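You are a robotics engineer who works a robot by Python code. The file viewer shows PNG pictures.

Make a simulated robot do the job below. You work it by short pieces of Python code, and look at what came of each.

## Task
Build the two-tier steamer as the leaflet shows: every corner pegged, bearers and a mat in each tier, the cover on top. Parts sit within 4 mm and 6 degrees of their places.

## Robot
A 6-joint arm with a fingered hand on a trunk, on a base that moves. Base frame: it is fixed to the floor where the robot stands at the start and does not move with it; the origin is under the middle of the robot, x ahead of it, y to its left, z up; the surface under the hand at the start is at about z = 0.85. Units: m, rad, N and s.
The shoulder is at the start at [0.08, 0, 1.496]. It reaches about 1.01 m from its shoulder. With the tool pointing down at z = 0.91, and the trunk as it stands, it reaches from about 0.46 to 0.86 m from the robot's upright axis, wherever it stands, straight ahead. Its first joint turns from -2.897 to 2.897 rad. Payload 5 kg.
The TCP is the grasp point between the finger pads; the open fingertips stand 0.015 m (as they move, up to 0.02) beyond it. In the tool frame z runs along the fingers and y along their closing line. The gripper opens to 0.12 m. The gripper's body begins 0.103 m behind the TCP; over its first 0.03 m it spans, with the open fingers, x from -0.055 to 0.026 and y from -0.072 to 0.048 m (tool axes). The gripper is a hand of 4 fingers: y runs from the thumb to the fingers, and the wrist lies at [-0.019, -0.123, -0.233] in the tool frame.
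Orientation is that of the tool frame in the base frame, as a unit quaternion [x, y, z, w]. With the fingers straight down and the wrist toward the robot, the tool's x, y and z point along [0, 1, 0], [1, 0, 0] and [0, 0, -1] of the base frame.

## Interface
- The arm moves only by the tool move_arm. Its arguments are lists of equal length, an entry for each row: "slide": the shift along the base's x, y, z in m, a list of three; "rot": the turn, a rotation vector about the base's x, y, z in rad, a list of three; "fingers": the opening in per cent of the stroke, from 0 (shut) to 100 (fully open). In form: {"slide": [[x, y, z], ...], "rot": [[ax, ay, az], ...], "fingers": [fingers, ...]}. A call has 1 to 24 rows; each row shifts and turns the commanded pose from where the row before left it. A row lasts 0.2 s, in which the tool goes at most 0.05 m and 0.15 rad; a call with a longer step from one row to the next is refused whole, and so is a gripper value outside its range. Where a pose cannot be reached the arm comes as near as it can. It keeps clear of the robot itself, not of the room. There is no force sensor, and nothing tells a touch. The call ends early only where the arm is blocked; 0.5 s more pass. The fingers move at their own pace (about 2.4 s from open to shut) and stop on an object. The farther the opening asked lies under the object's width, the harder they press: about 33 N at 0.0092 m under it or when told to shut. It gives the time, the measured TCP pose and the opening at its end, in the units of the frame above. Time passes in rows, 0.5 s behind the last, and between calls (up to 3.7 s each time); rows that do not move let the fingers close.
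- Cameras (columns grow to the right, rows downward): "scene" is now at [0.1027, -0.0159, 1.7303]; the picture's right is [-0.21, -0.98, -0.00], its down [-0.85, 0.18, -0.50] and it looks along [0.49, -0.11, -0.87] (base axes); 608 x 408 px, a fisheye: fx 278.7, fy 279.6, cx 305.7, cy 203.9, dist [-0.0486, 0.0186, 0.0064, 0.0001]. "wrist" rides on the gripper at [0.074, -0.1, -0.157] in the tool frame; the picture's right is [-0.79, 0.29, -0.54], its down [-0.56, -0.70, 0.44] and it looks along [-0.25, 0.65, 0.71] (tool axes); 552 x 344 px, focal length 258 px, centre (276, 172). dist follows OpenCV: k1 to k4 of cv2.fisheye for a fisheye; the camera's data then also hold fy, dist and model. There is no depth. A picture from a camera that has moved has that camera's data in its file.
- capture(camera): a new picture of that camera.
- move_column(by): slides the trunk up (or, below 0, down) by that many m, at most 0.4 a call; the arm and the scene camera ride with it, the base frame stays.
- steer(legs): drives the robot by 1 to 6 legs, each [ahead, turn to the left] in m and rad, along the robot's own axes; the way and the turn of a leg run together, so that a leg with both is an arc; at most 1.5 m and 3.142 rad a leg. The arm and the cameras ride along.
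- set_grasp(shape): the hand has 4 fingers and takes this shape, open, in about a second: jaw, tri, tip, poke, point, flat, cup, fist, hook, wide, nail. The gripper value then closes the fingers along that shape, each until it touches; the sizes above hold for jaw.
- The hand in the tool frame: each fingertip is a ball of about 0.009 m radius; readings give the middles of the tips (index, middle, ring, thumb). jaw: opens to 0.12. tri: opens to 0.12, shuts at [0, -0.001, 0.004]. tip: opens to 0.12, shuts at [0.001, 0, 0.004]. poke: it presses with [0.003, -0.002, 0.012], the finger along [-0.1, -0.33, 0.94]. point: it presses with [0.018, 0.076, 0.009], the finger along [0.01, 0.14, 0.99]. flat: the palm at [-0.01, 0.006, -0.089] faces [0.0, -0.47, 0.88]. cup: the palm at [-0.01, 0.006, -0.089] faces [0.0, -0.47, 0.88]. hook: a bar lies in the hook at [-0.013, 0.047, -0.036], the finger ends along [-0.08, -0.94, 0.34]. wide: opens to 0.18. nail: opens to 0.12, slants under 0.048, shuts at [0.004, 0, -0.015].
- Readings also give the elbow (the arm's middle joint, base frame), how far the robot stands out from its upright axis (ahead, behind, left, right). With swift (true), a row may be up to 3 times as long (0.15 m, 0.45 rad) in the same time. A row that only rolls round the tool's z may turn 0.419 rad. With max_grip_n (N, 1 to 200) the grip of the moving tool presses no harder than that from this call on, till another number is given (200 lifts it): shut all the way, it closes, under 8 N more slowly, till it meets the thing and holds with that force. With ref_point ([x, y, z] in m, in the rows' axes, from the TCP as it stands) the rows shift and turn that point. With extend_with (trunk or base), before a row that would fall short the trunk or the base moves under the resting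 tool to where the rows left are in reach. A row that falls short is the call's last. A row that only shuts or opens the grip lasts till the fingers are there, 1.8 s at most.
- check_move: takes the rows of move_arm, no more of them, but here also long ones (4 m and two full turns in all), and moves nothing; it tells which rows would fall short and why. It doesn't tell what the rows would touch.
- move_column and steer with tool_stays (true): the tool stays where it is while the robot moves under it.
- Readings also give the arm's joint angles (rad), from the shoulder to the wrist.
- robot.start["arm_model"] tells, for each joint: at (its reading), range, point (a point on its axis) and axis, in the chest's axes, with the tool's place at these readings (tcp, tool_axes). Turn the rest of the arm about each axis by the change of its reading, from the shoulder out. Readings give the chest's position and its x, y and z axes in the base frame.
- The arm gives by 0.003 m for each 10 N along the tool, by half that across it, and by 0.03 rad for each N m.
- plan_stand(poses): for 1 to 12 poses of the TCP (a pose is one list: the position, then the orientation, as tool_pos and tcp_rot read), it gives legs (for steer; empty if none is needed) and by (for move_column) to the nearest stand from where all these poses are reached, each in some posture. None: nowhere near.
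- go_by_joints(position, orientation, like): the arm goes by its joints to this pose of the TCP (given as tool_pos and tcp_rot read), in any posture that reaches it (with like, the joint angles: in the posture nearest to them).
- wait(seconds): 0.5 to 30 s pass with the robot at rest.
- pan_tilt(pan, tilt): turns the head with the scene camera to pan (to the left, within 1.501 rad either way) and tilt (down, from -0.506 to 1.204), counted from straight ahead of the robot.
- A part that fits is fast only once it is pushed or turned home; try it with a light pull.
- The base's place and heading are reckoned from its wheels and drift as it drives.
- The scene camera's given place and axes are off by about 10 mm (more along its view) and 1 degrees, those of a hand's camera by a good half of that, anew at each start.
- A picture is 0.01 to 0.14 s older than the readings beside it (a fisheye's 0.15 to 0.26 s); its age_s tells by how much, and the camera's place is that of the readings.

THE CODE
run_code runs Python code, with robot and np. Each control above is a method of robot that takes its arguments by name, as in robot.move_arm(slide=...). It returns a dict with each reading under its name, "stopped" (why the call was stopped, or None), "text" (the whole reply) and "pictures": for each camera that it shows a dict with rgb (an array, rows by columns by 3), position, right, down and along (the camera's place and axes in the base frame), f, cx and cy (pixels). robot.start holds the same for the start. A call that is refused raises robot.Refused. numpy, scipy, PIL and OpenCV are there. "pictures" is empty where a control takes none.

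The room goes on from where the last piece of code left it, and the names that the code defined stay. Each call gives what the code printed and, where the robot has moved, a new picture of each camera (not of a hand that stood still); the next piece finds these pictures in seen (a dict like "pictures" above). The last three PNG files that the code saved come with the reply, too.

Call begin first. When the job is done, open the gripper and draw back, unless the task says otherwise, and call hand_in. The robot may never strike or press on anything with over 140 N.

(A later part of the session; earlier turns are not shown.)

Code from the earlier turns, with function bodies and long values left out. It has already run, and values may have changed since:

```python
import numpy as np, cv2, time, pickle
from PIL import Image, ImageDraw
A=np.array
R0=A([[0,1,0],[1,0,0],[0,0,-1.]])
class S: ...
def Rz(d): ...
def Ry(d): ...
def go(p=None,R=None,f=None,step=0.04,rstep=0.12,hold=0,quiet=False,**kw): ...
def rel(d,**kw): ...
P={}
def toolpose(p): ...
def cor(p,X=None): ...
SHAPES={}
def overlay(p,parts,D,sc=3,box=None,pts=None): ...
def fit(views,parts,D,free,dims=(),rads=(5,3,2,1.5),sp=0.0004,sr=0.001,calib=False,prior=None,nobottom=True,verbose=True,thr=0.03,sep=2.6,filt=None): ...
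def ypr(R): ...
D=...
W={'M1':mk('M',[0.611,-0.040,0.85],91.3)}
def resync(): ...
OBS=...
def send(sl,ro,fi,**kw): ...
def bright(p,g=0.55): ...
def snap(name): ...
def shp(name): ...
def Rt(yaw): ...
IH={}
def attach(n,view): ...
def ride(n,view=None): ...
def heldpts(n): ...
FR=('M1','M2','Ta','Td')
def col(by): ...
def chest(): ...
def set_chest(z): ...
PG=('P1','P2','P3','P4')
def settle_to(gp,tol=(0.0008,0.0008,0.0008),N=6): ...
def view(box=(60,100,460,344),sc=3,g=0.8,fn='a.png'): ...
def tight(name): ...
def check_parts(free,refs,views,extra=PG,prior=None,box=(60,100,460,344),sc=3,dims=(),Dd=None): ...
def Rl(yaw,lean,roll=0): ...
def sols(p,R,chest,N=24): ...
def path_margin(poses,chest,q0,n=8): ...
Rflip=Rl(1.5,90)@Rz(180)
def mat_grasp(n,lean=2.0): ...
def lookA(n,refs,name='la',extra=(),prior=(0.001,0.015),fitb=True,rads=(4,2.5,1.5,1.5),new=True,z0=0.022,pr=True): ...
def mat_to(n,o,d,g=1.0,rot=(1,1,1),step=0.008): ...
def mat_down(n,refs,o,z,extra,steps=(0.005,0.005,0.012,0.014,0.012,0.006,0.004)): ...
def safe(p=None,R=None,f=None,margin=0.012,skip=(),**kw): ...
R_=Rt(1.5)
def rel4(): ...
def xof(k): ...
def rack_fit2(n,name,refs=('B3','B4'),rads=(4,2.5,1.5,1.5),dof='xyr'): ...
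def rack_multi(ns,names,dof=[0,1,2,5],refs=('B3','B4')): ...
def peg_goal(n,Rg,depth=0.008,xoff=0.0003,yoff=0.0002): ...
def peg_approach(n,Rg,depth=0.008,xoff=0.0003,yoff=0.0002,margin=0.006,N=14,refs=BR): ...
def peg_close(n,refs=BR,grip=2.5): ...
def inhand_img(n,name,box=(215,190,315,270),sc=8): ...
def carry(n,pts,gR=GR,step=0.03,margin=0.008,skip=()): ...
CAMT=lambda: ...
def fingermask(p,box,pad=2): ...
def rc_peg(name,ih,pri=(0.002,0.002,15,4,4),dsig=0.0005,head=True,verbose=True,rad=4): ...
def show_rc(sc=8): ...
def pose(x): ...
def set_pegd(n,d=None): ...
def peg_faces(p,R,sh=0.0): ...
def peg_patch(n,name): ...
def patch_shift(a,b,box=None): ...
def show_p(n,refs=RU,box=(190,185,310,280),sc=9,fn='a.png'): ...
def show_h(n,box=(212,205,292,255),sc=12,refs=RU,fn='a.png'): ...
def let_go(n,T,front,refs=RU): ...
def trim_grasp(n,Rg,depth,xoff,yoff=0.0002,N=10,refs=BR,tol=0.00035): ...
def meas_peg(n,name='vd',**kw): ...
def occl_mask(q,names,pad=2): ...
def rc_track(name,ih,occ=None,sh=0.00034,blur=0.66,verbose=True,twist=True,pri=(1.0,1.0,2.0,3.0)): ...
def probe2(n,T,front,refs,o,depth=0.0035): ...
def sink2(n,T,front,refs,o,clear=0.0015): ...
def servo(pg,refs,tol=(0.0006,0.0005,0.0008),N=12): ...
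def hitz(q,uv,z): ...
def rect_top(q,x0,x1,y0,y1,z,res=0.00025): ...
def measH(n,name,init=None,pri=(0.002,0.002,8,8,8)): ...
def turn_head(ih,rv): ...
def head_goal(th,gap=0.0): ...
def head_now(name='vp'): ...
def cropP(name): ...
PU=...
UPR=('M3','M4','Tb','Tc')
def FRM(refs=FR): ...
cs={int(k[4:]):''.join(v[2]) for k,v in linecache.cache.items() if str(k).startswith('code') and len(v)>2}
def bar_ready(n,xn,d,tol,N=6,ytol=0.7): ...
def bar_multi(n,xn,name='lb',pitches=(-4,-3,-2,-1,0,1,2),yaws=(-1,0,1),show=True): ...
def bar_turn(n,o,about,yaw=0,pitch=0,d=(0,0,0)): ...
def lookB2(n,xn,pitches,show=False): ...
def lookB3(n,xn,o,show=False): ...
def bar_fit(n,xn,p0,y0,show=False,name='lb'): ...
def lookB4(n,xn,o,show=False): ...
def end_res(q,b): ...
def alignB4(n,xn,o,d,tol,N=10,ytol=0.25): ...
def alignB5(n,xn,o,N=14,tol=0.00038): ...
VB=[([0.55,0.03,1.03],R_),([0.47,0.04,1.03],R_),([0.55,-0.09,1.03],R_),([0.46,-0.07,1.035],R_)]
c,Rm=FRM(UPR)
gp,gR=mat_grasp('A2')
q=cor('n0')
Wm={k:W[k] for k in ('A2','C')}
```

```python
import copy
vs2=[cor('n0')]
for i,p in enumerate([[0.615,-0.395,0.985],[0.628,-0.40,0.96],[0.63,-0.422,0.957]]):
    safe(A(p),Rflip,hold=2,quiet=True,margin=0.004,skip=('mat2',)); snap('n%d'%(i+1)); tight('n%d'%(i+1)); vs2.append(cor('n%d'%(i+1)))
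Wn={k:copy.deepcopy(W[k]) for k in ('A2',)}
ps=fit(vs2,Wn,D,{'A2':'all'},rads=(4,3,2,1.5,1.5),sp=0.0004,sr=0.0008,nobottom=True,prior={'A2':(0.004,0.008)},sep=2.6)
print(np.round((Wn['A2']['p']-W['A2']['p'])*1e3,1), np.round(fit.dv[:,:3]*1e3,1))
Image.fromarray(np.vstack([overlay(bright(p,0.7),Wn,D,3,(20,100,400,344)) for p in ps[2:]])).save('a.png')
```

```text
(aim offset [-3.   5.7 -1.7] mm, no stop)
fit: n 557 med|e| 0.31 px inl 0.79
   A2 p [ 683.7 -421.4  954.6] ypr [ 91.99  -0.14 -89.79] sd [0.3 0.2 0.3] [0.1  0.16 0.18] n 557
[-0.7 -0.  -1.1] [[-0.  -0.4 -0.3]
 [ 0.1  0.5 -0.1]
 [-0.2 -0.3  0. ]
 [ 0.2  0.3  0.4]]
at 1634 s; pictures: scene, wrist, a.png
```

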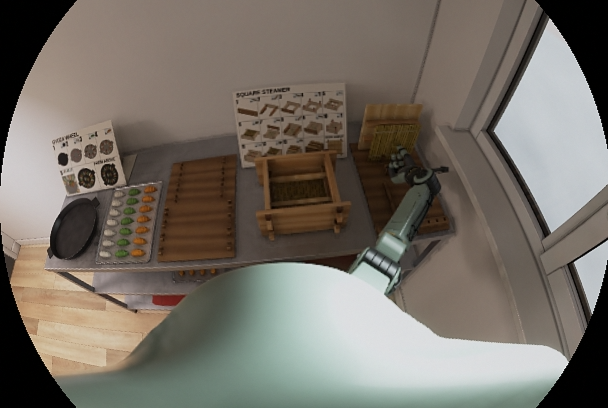

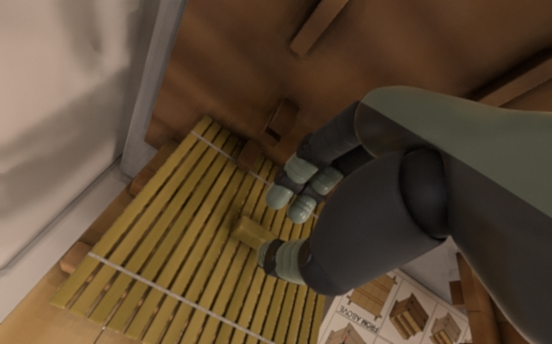

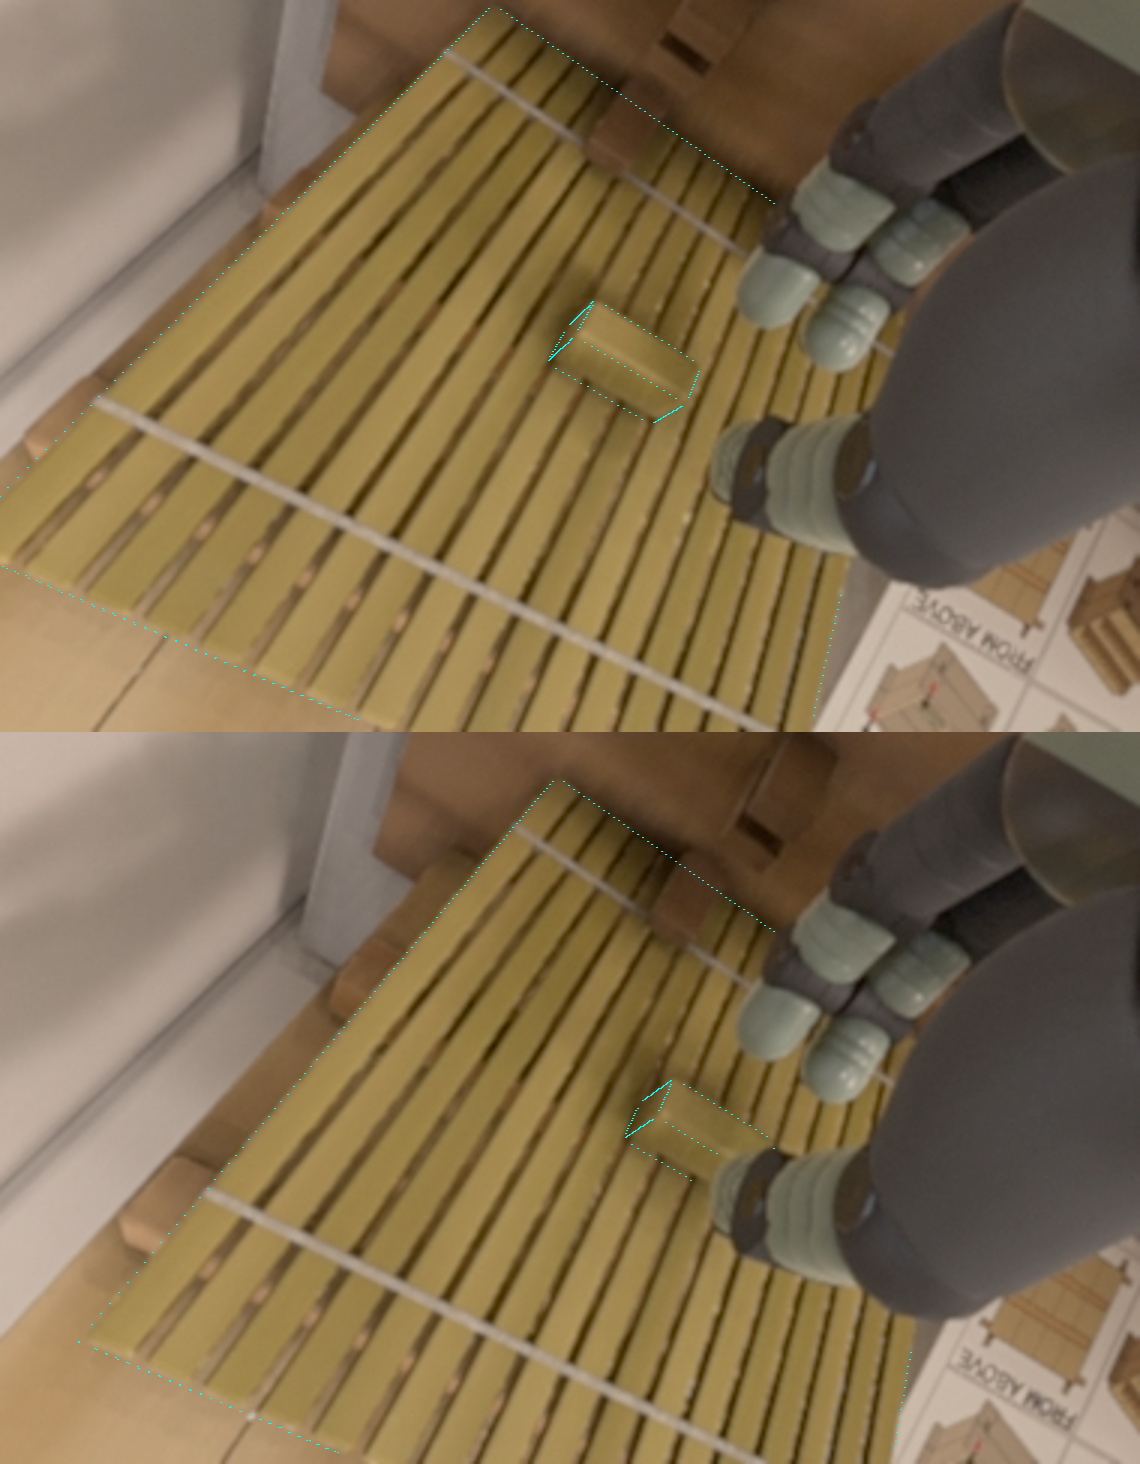

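```python
W['A2']=Wn['A2']
gp,gR=mat_grasp('A2'); gp=gp+[0.0008,0,0.0006]; print(gp,np.round(gR,3))
go(gp+[-0.022,0,0],gR,step=0.01,hold=2,quiet=True); settle_to(gp+[-0.022,0,0],tol=(0.002,0.001,0.0008))
go(S.cp+[0.012,0,0],step=0.004,hold=1,quiet=True); go(S.cp+[0.008,0,0],step=0.003,hold=2,quiet=True); settle_to(gp)
snap('n3'); Wm={k:W[k] for k in ('A2','C')}; print(cor('n3')['tp'] if 'tp' in cor('n3') else toolpose(P['n3'])[0], S.ft[[0,1,3]])
Image.fromarray(np.vstack([overlay(bright(cor('n3'),0.7),Wm,D,4,(120,130,400,344))])).save('a.png')
```

```text
[ 0.6627 -0.4221  0.9543] [[ 0.035 -0.039  0.999]
 [-0.999  0.001  0.035]
 [-0.002 -0.999 -0.039]]
   at [-0.7 -0.3 -0.4] 2
   at [-0.2 -0.8  0.5] 2
[ 0.6626 -0.4229  0.9548] [[ 0.0106  0.0209  0.0051]
 [-0.011   0.0215  0.0049]
 [ 0.0003 -0.0224  0.0036]]
at 1640 s; pictures: scene, wrist, a.png
```

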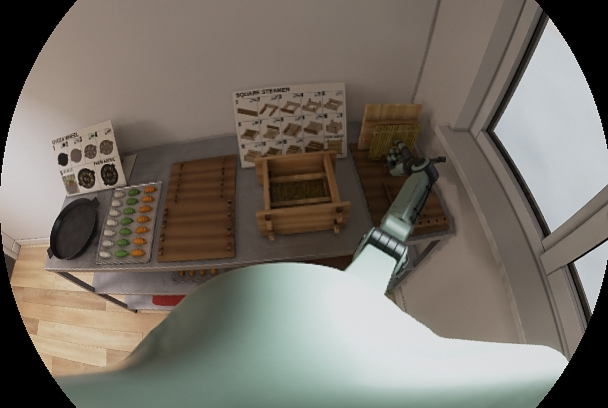

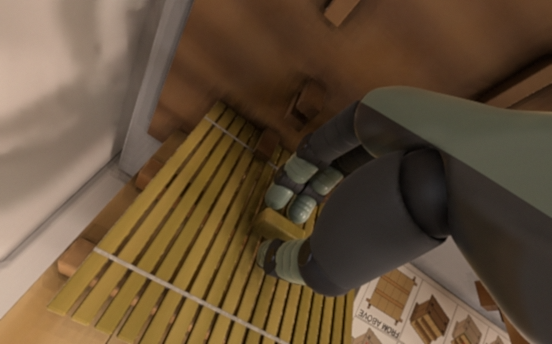

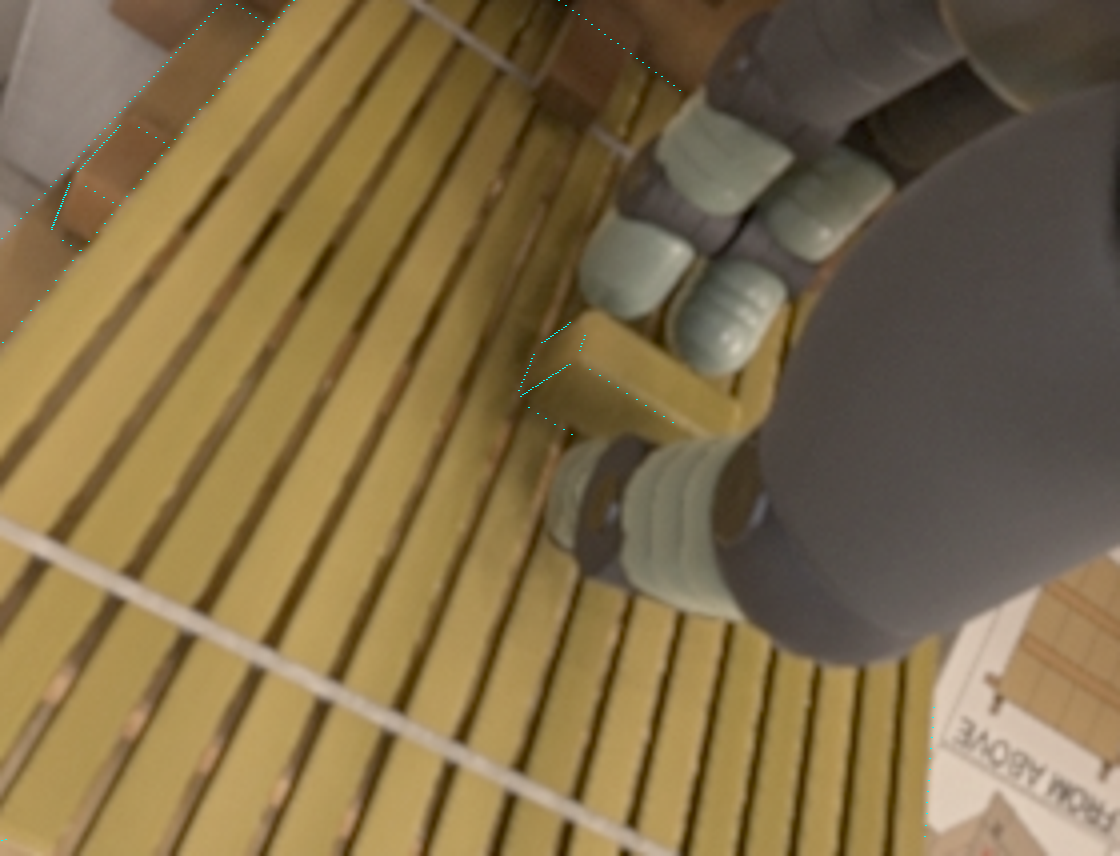

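```python
go(f=0,max_grip_n=12,hold=4); print(S.ft[[0,1,3]]); snap('n4'); attach('A2','n4')
col(0.008); snap('n5'); print(S.w); col(0.04); snap('n6'); print(S.w,S.ft[[0,1,3]]); ride('A2','n6')
print(None if S.held is None else (np.round(S.held.min(0),3),np.round(S.held.max(0),3)))
Image.fromarray(np.vstack([overlay(bright(cor('n6'),0.7),Wm,D,3,(0,60,400,344))])).save('a.png')
```

```text
t 1641.8 p [ 0.6627 -0.4223  0.9538] err mm [ 0.8 -0.2 -0.6] rot err deg [ 0.08 -0.44 -0.1 ] w 0.0056
[[ 0.0122  0.0119  0.0051]
 [-0.012   0.0119  0.0051]
 [-0.0008 -0.0138  0.0044]]
0.0056
0.0056 [[ 0.0122  0.0119  0.0051]
 [-0.012   0.0119  0.0051]
 [-0.0008 -0.0138  0.0044]]
None
at 1644 s; pictures: scene, wrist, a.png
```

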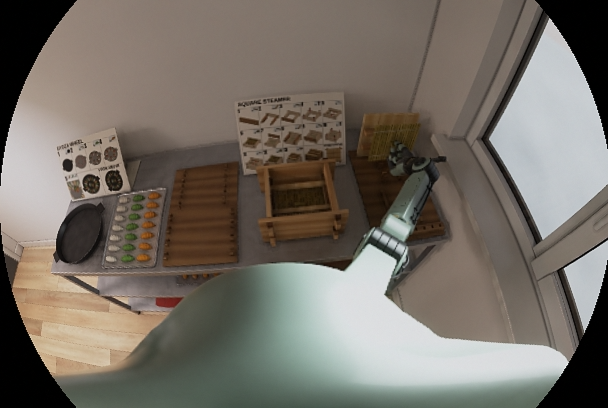

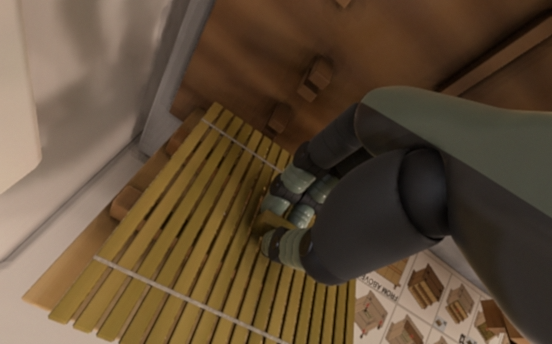

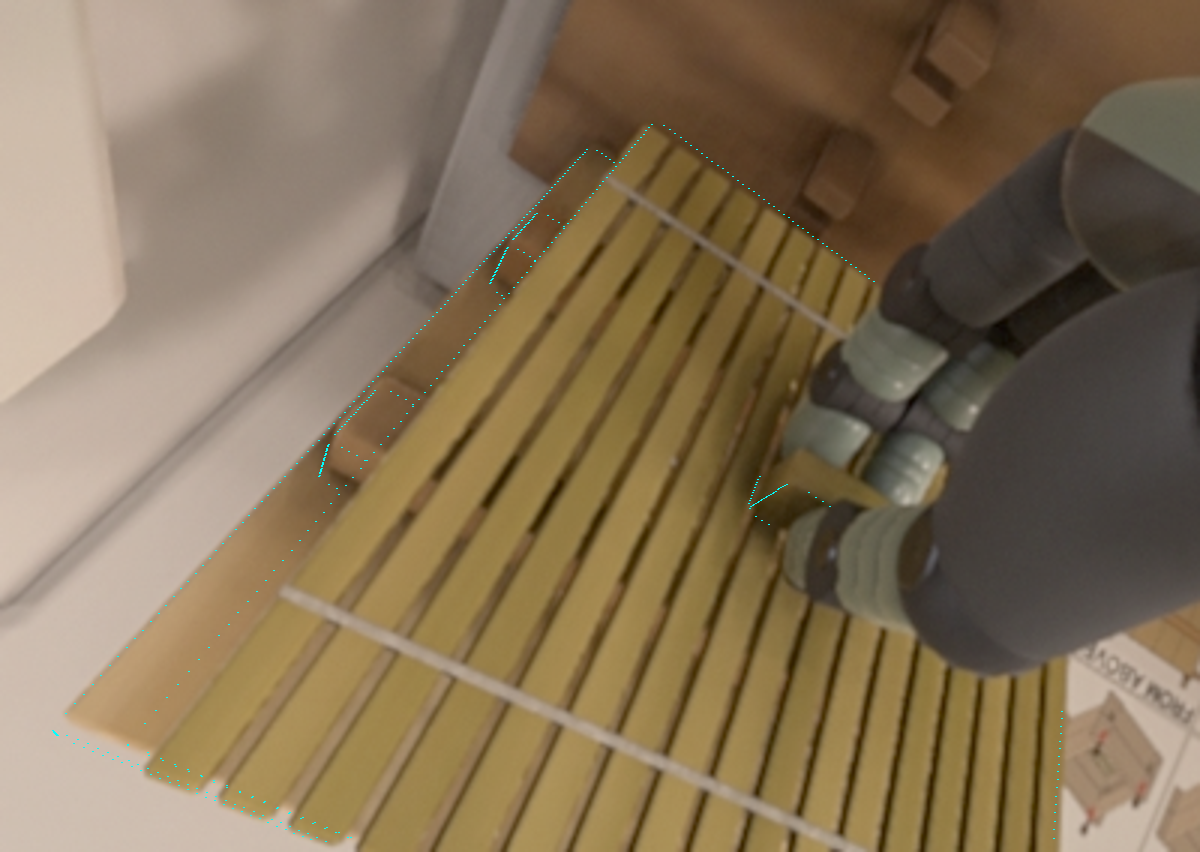

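```python
S.held=heldpts('A2'); OBS.pop('mat2'); OBS['studs2']=A([[0.66,-0.48,0.85],[0.705,-0.37,0.895]])
j=A(S.r['joint angles'])[[0,1,3,4,5,6]]
poses=[(S.cp,S.cR),(S.cp+[-0.04,0.015,0.025],S.cR),(A([0.56,-0.34,1.12]),Rflip),(A([0.53,-0.23,1.16]),Rflip),(A([0.53,-0.17,1.16]),Ry(-35)@Rl(-90,0)),(A([0.52,-0.08,1.13]),Rl(-20,5)),(A([0.51,-0.044,1.07]),Rl(1.5,2))]
for r in path_margin(poses,A([-0.12,0,chest()]),j): print(r)
safe(S.cp+[-0.04,0.015,0.025],step=0.01,margin=0.006,quiet=True)
safe(A([0.56,-0.34,1.12]),Rflip,step=0.02,margin=0.008,quiet=True)
safe(A([0.53,-0.23,1.16]),Rflip,step=0.025,hold=1,quiet=True); print(chest(),S.w)
```

```text
(np.float64(0.75), np.float64(0.05), [0.74, 0.55, 1.18, 0.65, -1.1, 2.26])
(np.float64(0.51), np.float64(0.09), [0.73, 0.36, 1.74, 0.59, -1.37, 2.49])
(np.float64(0.29), np.float64(0.05), [0.57, 0.21, 2.1, 0.47, -1.49, 2.71])
(np.float64(0.19), np.float64(0.18), [0.11, 0.35, 2.1, -0.59, -1.74, 1.35])
(np.float64(0.25), np.float64(0.15), [0.12, 0.37, 2.11, -0.16, -1.76, 0.14])
(np.float64(0.25), np.float64(0.04), [0.16, 0.28, 2.04, 0.12, -1.66, -0.13])
1.4727 0.0056
at 1649 s; pictures: scene, wrist
```

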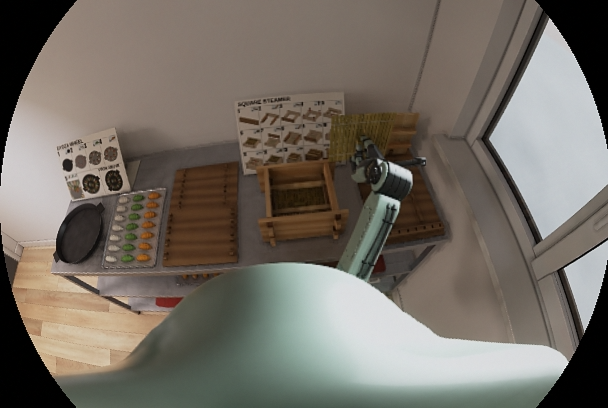

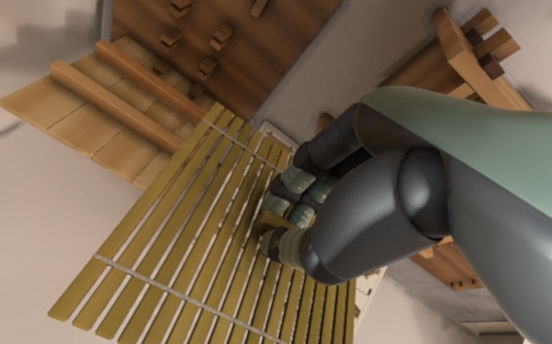

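```python
set_chest(1.51); go(hold=2,quiet=True)
safe(A([0.53,-0.17,1.16]),Ry(-35)@Rl(-90,0),step=0.02,rstep=0.08,hold=1,quiet=True)
safe(A([0.52,-0.08,1.13]),Rl(-20,5),step=0.02,rstep=0.08,hold=1,quiet=True)
safe(A([0.51,-0.044,1.075]),Rl(1.5,2),step=0.02,rstep=0.08,hold=2); col(-0.004); resync()
EX=FR+PG+PU
o=lookA('A2',UPR,extra=EX,prior=(0.002,0.04),rads=(8,5,3,2,1.5)); o=lookA('A2',UPR,extra=EX,new=False); view((20,60,400,344)); print(S.ft[[0,1,3]],chest())
```

```text
chest [-0.1188, 0.0001, 1.5114] elbow [0.0463, -0.0554, 1.117]
t 1650.3 p [ 0.5302 -0.2335  1.1602] err mm [ 0.2 -3.5  0.2] rot err deg [-0.17  0.06 -0.07] w 0.0058
t 1661.7 p [ 0.5093 -0.045   1.0731] err mm [-0.7 -1.  -1.9] rot err deg [-0.02  0.22 -0.53] w 0.0068
   la med 0.45/0.46 133 d [ -3.8   -2.69 106.29] rot xyz [-0.44  1.95  0.29] in hand [-1.  -3.5 19.7] w 0.0066
   la med 0.42/0.44 132 d [ -4.01  -2.67 106.48] rot xyz [-0.38  2.1   0.14] in hand [-1.  -3.7 19.5] w 0.0066
[[ 0.0115  0.0108  0.0049]
 [-0.012   0.0119  0.0051]
 [-0.0002 -0.0139  0.0023]] 1.5072
at 1662 s; pictures: scene, wrist, a.png
```

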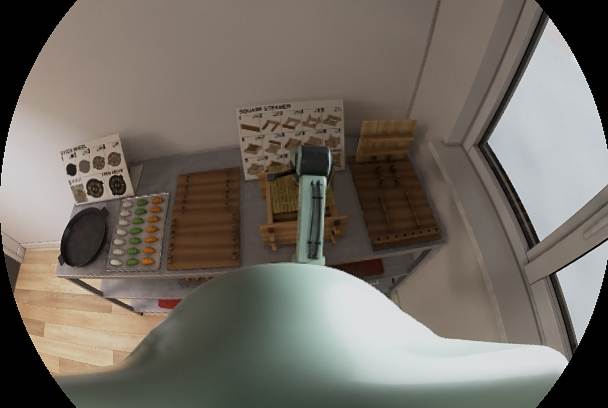

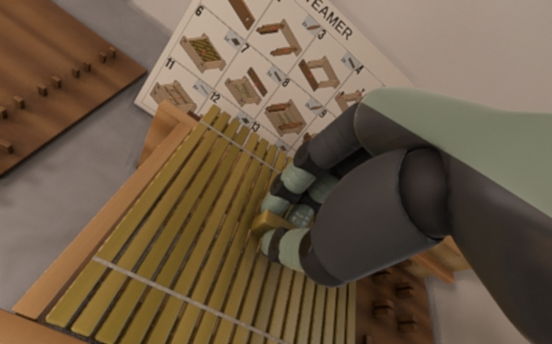

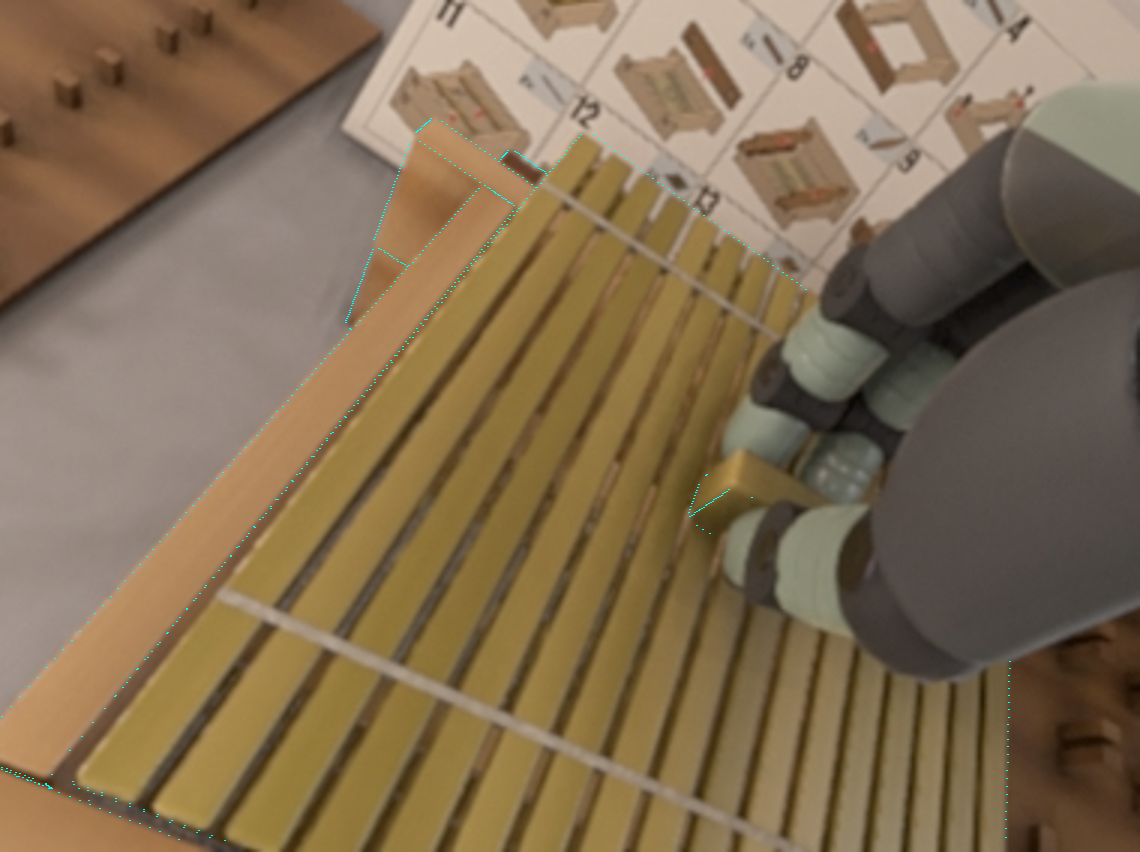

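```python
mat_to('A2',o,[0,0,0.070]); o=lookA('A2',UPR,extra=EX)
mat_to('A2',o,[0,0,0.055],g=0.9,rot=(0.7,0.7,0.8)); o=lookA('A2',UPR,extra=EX)
view((20,60,400,344)); print(S.ft[[0,1,3]],chest())
```

```text
la med 0.38/0.46 136 d [-2.23  1.05 70.1 ] rot xyz [-0.11  0.48 -0.11] in hand [-0.3 -4.3 19. ] w 0.0066
   la med 0.21/0.25 104 d [ 0.69 -1.24 56.91] rot xyz [ 0.26 -0.7  -0.09] in hand [-0.8 -3.9 18.8] w 0.0066
[[ 0.0115  0.0108  0.0049]
 [-0.012   0.0119  0.0051]
 [-0.0002 -0.0139  0.0023]] 1.5073
at 1665 s; pictures: scene, wrist, a.png
```

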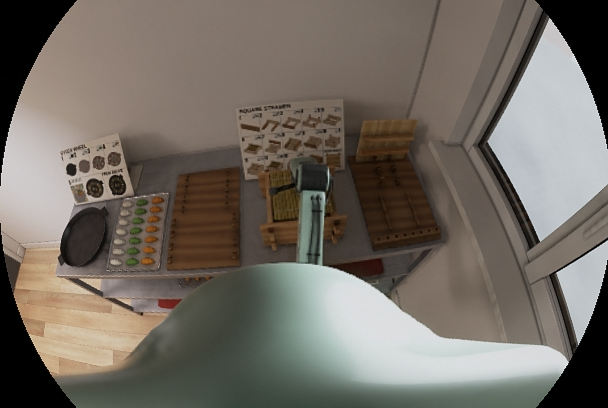

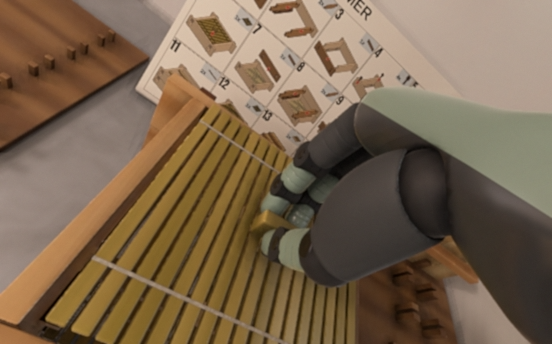

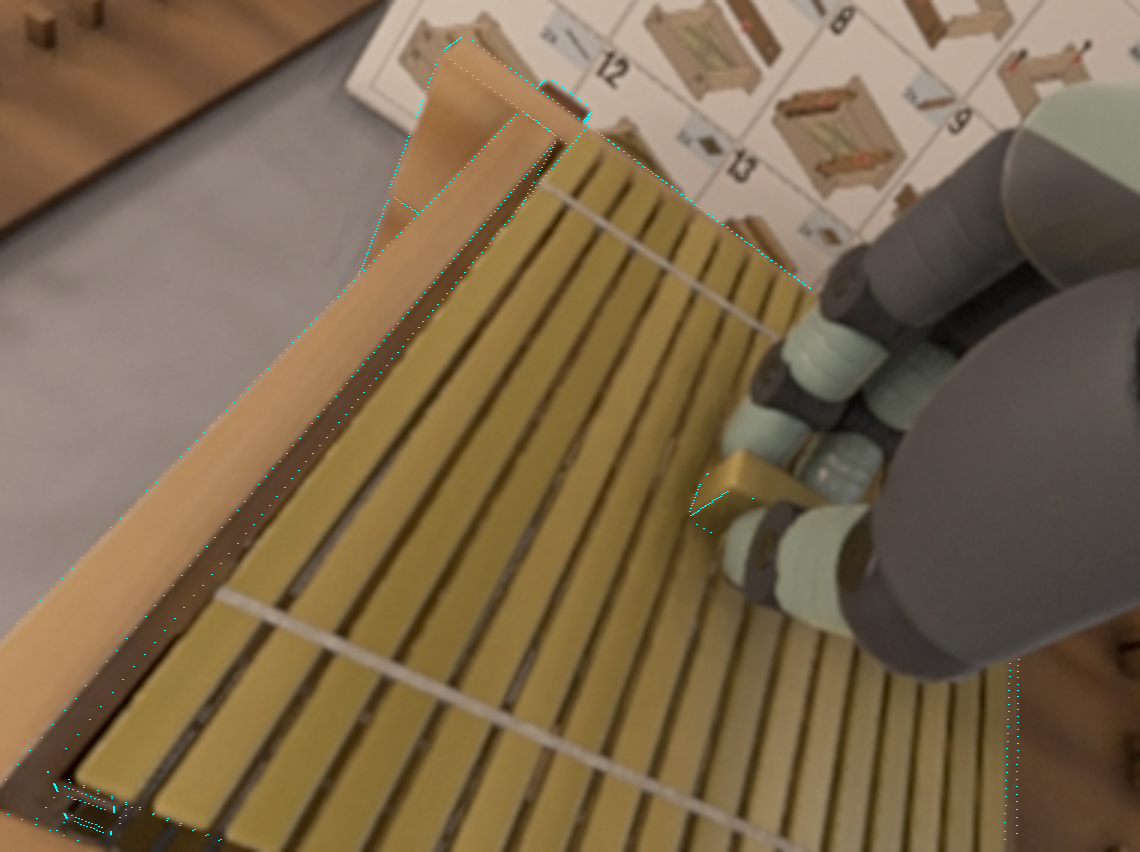

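```python
mat_to('A2',o,[0,0,0.053],g=0.7,rot=(0.5,0.5,0.8)); o=lookA('A2',UPR,extra=EX)
if np.abs(o['d'][:2]).max()<0.0016: o=mat_down('A2',UPR,o,0.004,EX)
view((0,40,420,344))
```

```text
la med 0.23/0.32 99 d [ 1.04  0.03 52.86] rot xyz [ 0.1   0.12 -0.01] in hand [-0.8 -3.6 19.4] w 0.0066
   la med 0.20/0.23 114 d [ 0.94 -0.61 47.75] rot xyz [ 0.25 -0.32  0.61] in hand [-1.4 -2.8 19.9] w 0.0066
   la med 0.21/0.16 135 d [ 2.42 -1.23 41.63] rot xyz [-0.36 -0.23  0.71] in hand [-2.  -1.7 21.3] w 0.0066
   la med 0.20/0.20 128 d [ 2.6  -0.79 29.43] rot xyz [-0.44 -0.18  0.46] in hand [-2.1 -1.7 21.7] w 0.0066
   la med 0.21/0.21 127 d [ 2.45 -0.54 15.53] rot xyz [-0.25 -0.22  0.54] in hand [-1.7 -2.1 21.3] w 0.0066
   la med 0.23/0.16 119 d [ 1.68 -0.46  4.73] rot xyz [ 0.09 -0.07  0.73] in hand [-1.8 -2.  20.9] w 0.0066
at 1670 s; pictures: scene, wrist, a.png
```

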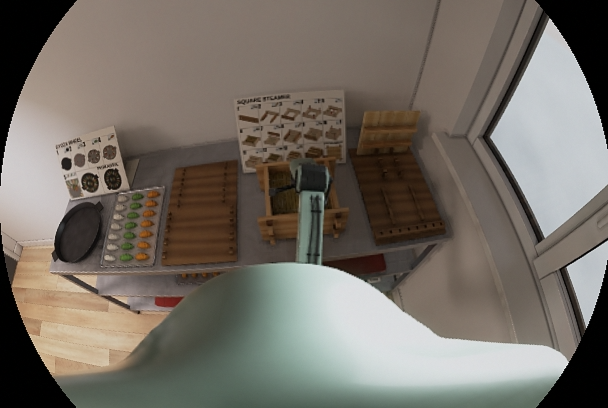

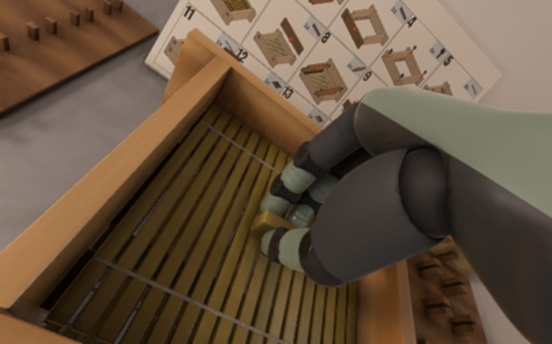

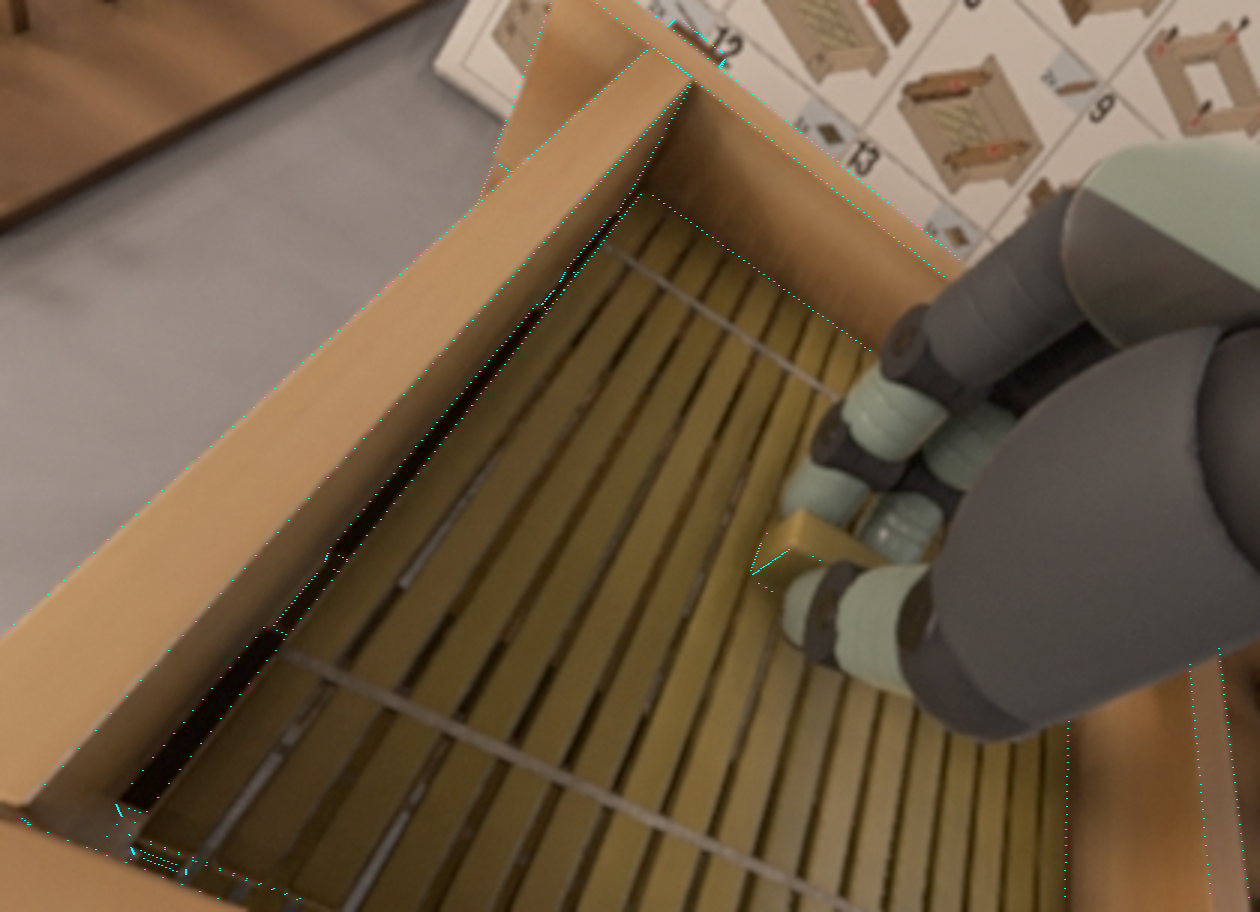

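```python
mat_to('A2',o,[0.0002,0,0.004],g=0.8,rot=(0.5,0.5,0.8),step=0.002); o=lookA('A2',UPR,extra=EX)
col(-(o['d'][2]+0.0008)); o=lookA('A2',UPR,extra=EX)
if np.abs(o['d'][:2]).max()<0.002 and abs(o['a'][2])<1.2:
    send([[0,0,0]]*4,[[0,0,0]]*4,[20]*4); print(S.w); S.held=None; IH.pop('A2',None)
    col(0.02); col(0.055); rel([0,0,0.02],hold=1,quiet=True); set_chest(1.50); go(hold=2,quiet=True); col(-0.004); resync()
    c,Rm=FRM(UPR); W['A2']['p']=c+[0,0,0.022]; W['A2']['R']=Rm@Rz(90*o['sg'])
    ps=check_parts({'A2':'all'},UPR,[([0.50,-0.09,1.07],Rt(0)),([0.56,-0.06,1.05],Rt(0)),([0.45,-0.11,1.07],Rt(-25)),([0.52,-0.13,1.07],Rt(-60))],extra=EX,box=(0,80,400,344),prior={'A2':(0.003,0.01)})
    print(Rm.T@(W['A2']['p']-c), ypr(Rm.T@W['A2']['R']))
```

```text
la med 0.22/0.19 123 d [ 1.03 -0.38  4.31] rot xyz [ 0.11 -0.12  0.89] in hand [-2.  -2.  20.8] w 0.0065
   la med 0.23/0.19 116 d [ 0.85 -0.06  1.06] rot xyz [0.47 0.24 0.88] in hand [-1.7 -2.4 20.7] w 0.0065
0.0234
chest [-0.1196, -0.0008, 1.5018] elbow [0.0794, -0.0164, 1.1112]
t 1677.5 p [ 0.5123 -0.0417  1.0582] err mm [-0.5 -0.3 -0.8] rot err deg [0.16 0.13 0.09] w 0.0231
fit: n 2174 med|e| 0.22 px inl 0.82
   M3 p [614.9 -39.8 920.7] ypr [91.49  0.    0.  ] sd [0. 0. 0.] [0. 0. 0.] n 659
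   M4 p [404.9 -47.5 920.7] ypr [91.57  0.    0.  ] sd [0. 0. 0.] [0. 0. 0.] n 150
   Tb p [ 512.7 -148.8  920.7] ypr [1.9 0.  0. ] sd [0. 0. 0.] [0. 0. 0.] n 402
   Tc p [507.4  61.4 920.7] ypr [-178.02    0.      0.  ] sd [0. 0. 0.] [0. 0. 0.] n 418
   A2 p [510.3 -43.8 943.9] ypr [-87.17   0.39  -0.1 ] sd [0.1 0.1 0.2] [0.15 0.18 0.12] n 545
[ 0.0003 -0.      0.0232] [-88.908    0.3851  -0.1038]
at 1684 s; pictures: scene, wrist, a.png
```

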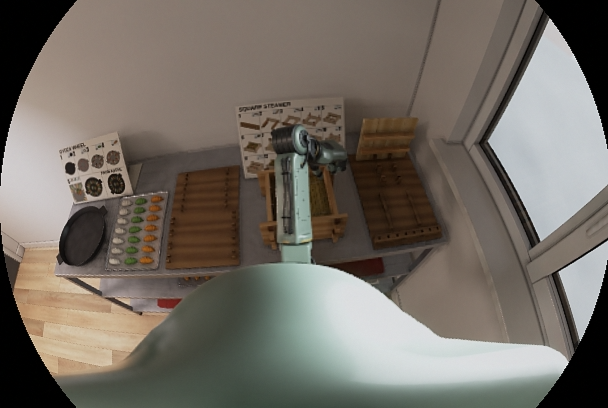

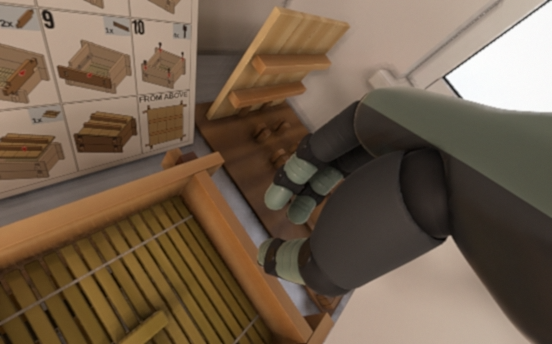

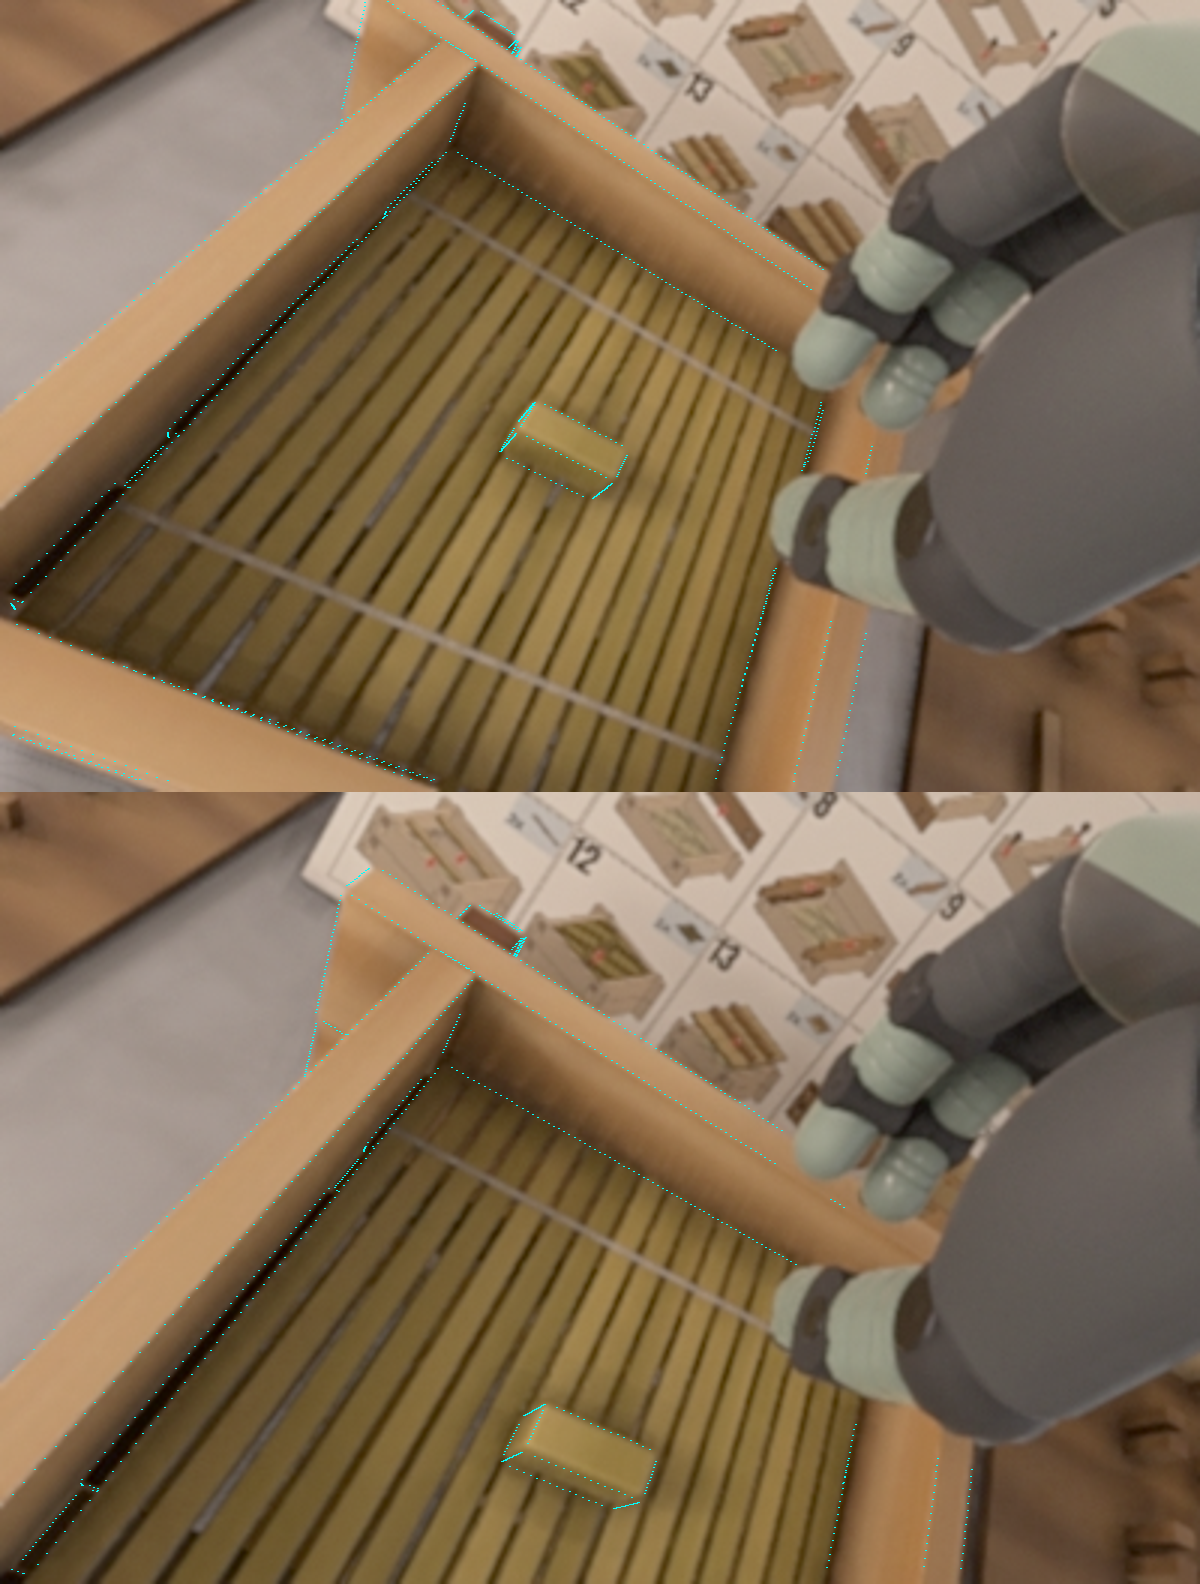

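```python
snap('x0'); im=P['x0']['rgb']
Image.fromarray(im[60:200,0:210]).resize((1260,840),Image.BICUBIC).save('a.png')
Image.fromarray(overlay(bright(cor('x0'),0.8),{'C':W['C']},D,6,(190,0,380,180))).save('b.png')
print(SHAPES['C'](D))
for i in range(150,158):
    if i in cs and ("'C'" in cs[i]): print('###',i); print(cs[i][:1500])
```

```text
([array([[-0.1155, -0.1151,  0.    ],
       [ 0.1155,  0.1151,  0.0121]]), array([[-0.109 , -0.0489,  0.0121],
       [ 0.109 , -0.0305,  0.0375]]), array([[-0.109 ,  0.0305,  0.0121],
       [ 0.109 ,  0.0489,  0.0375]])], [])
(name)
### 155
D.update(Aa=0.188,Ab=0.188,At=0.004,Ahl=0.036,Ahw=0.012,Ahh=0.020,Ca=0.232,Cb=0.232,Ct=0.010,Cl=0.21,Cw=0.018,Ch=0.024,Cc=0.04)
at 1684 s; pictures: a.png, b.png
```

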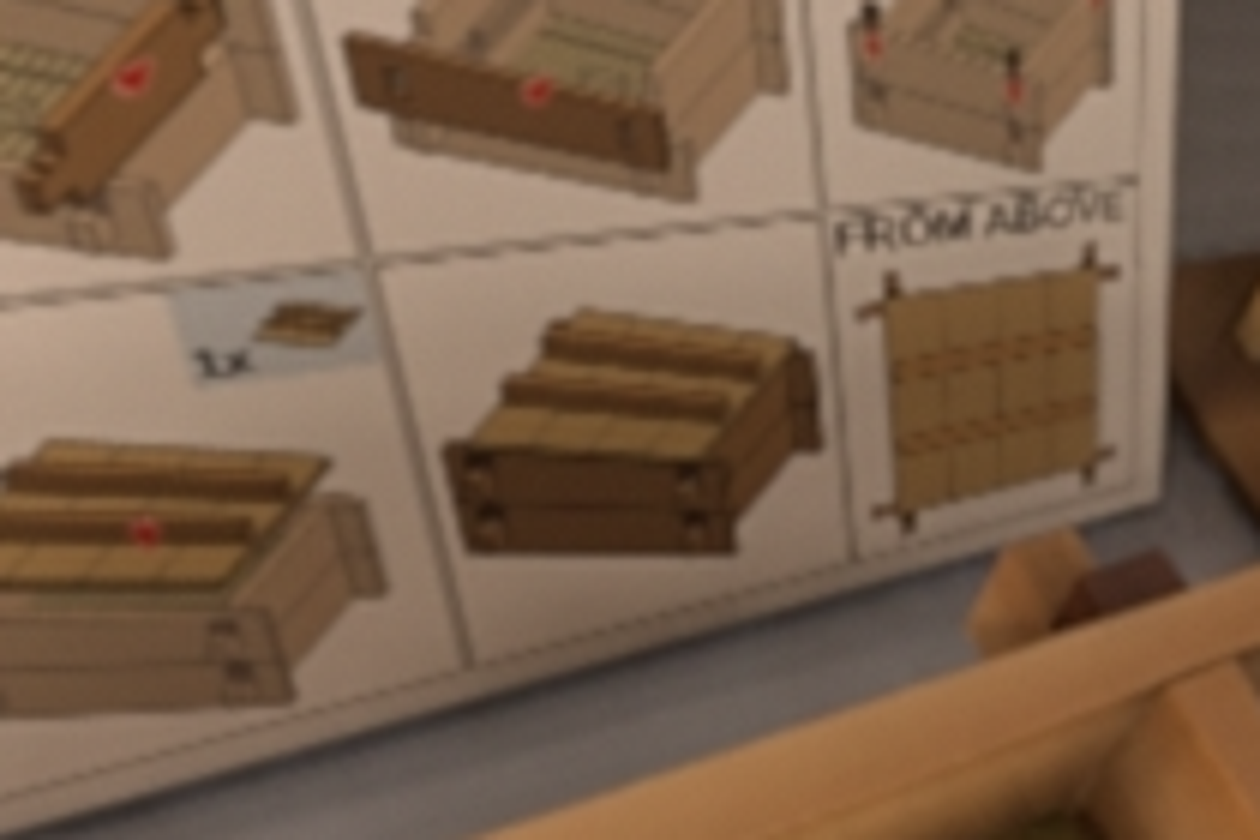

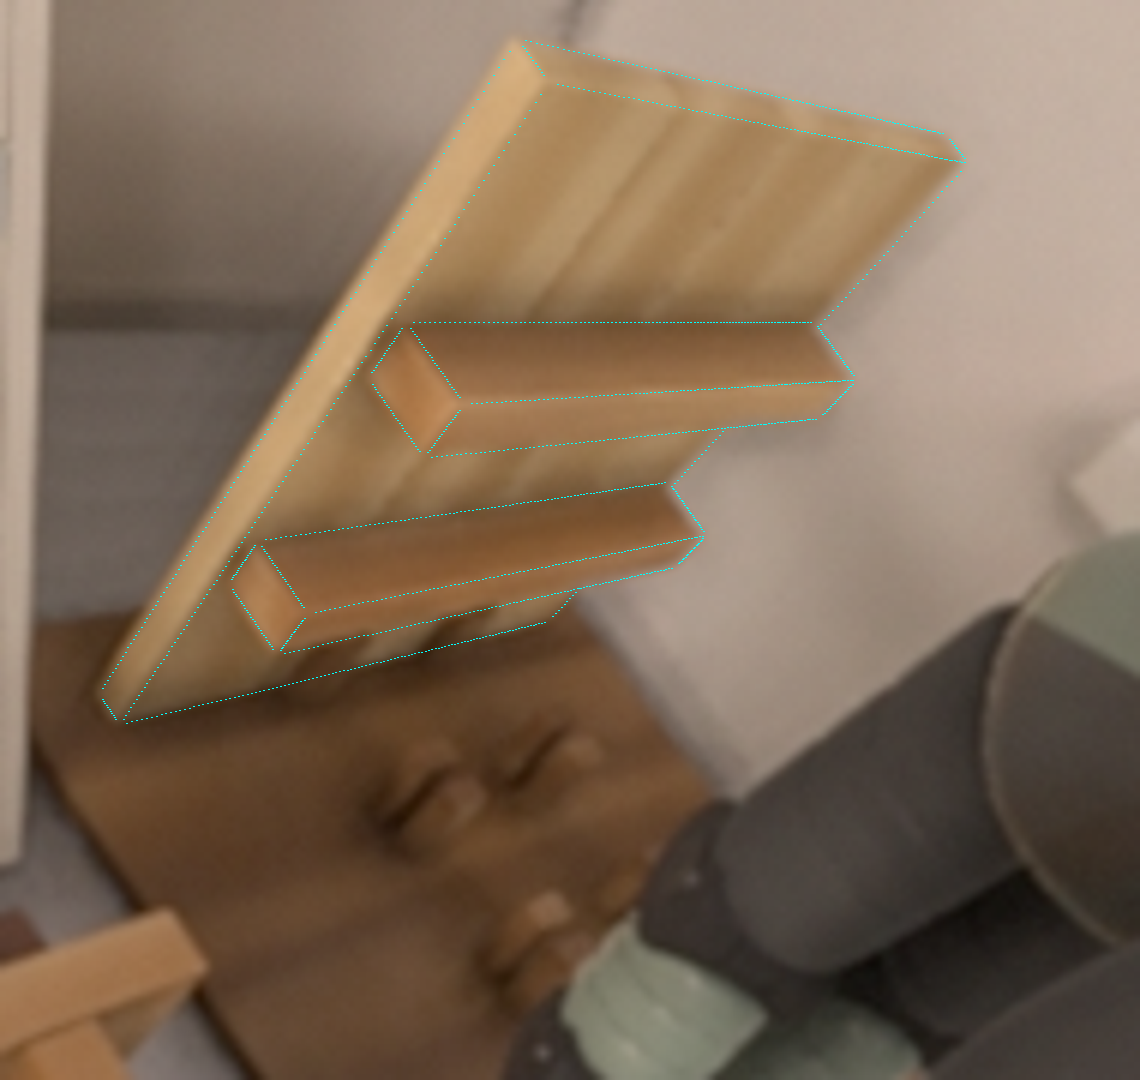

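```python
def cov_grasp(lean=0.0,h=0.015):
    b=W['C']; R=b['R']@Rz(90)@Ry(-lean)@R0
    return b['p']+b['R']@A([0,0,D['Ct']+h])-R@A([0,-0.0005,0.0042]),R
gp,gR=cov_grasp(); print(gp,np.round(gR,3))
for cz in (1.25,1.30,1.36,1.40,1.43):
    for q,m,pts in sols(gp,gR,A([S.r['chest position'][0],0,cz]),N=10):
        if q[3]>0: print(cz,np.round(q,2),'m %.2f'%m,'elbow',np.round(pts[2],2),'wrist',np.round(pts[4],2))
safe(A([0.52,-0.18,1.12]),Rl(-60,0),hold=1,quiet=True)
for f in (100,90,82,76,100):
    go(f=f,hold=6,quiet=True,max_grip_n=25); print(f,S.w,np.round(S.ft*1e3,1).tolist())
```

```text
[ 0.7259 -0.4198  0.9772] [[ 0.04   0.02   0.999]
 [-0.999  0.002  0.04 ]
 [-0.001 -1.     0.02 ]]
1.25 [ 0.66  0.87  1.04  0.6  -1.17  2.42] m 0.58 elbow [ 0.23 -0.21  1.02] wrist [ 0.49 -0.41  1.1 ]
1.3 [ 0.66  0.84  0.95  0.64 -1.07  2.35] m 0.65 elbow [ 0.22 -0.2   1.06] wrist [ 0.49 -0.41  1.1 ]
1.36 [ 0.66  0.84  0.78  0.7  -0.94  2.22] m 0.75 elbow [ 0.22 -0.2   1.12] wrist [ 0.49 -0.41  1.1 ]
1.4 [ 0.66  0.87  0.61  0.78 -0.83  2.1 ] m 0.58 elbow [ 0.23 -0.21  1.17] wrist [ 0.49 -0.41  1.1 ]
1.43 [ 0.66  0.94  0.36  0.92 -0.72  1.91] m 0.33 elbow [ 0.24 -0.22  1.22] wrist [ 0.49 -0.41  1.1 ]
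100 0.1136 [[11.8, 67.8, 3.5], [-11.1, 69.4, 4.8], [-33.0, -7.8, -65.4], [0.3, -70.9, 1.8]]
90 0.1077 [[10.5, 63.3, 5.5], [-10.7, 62.7, 4.1], [-33.0, -7.8, -65.4], [0.0, -64.0, 3.8]]
82 0.0981 [[10.8, 57.5, 4.4], [-10.6, 57.5, 3.5], [-33.0, -7.8, -65.4], [0.3, -59.2, 3.8]]
76 0.0896 [[10.7, 54.6, 5.2], [-11.3, 55.2, 4.0], [-33.0, -7.8, -65.4], [0.6, -55.2, 3.9]]
100 0.1188 [[11.0, 62.7, 5.3], [-11.2, 69.2, 4.9], [-33.0, -7.8, -65.4], [0.2, -69.9, 1.9]]
at 1699 s; pictures: scene, wrist
```

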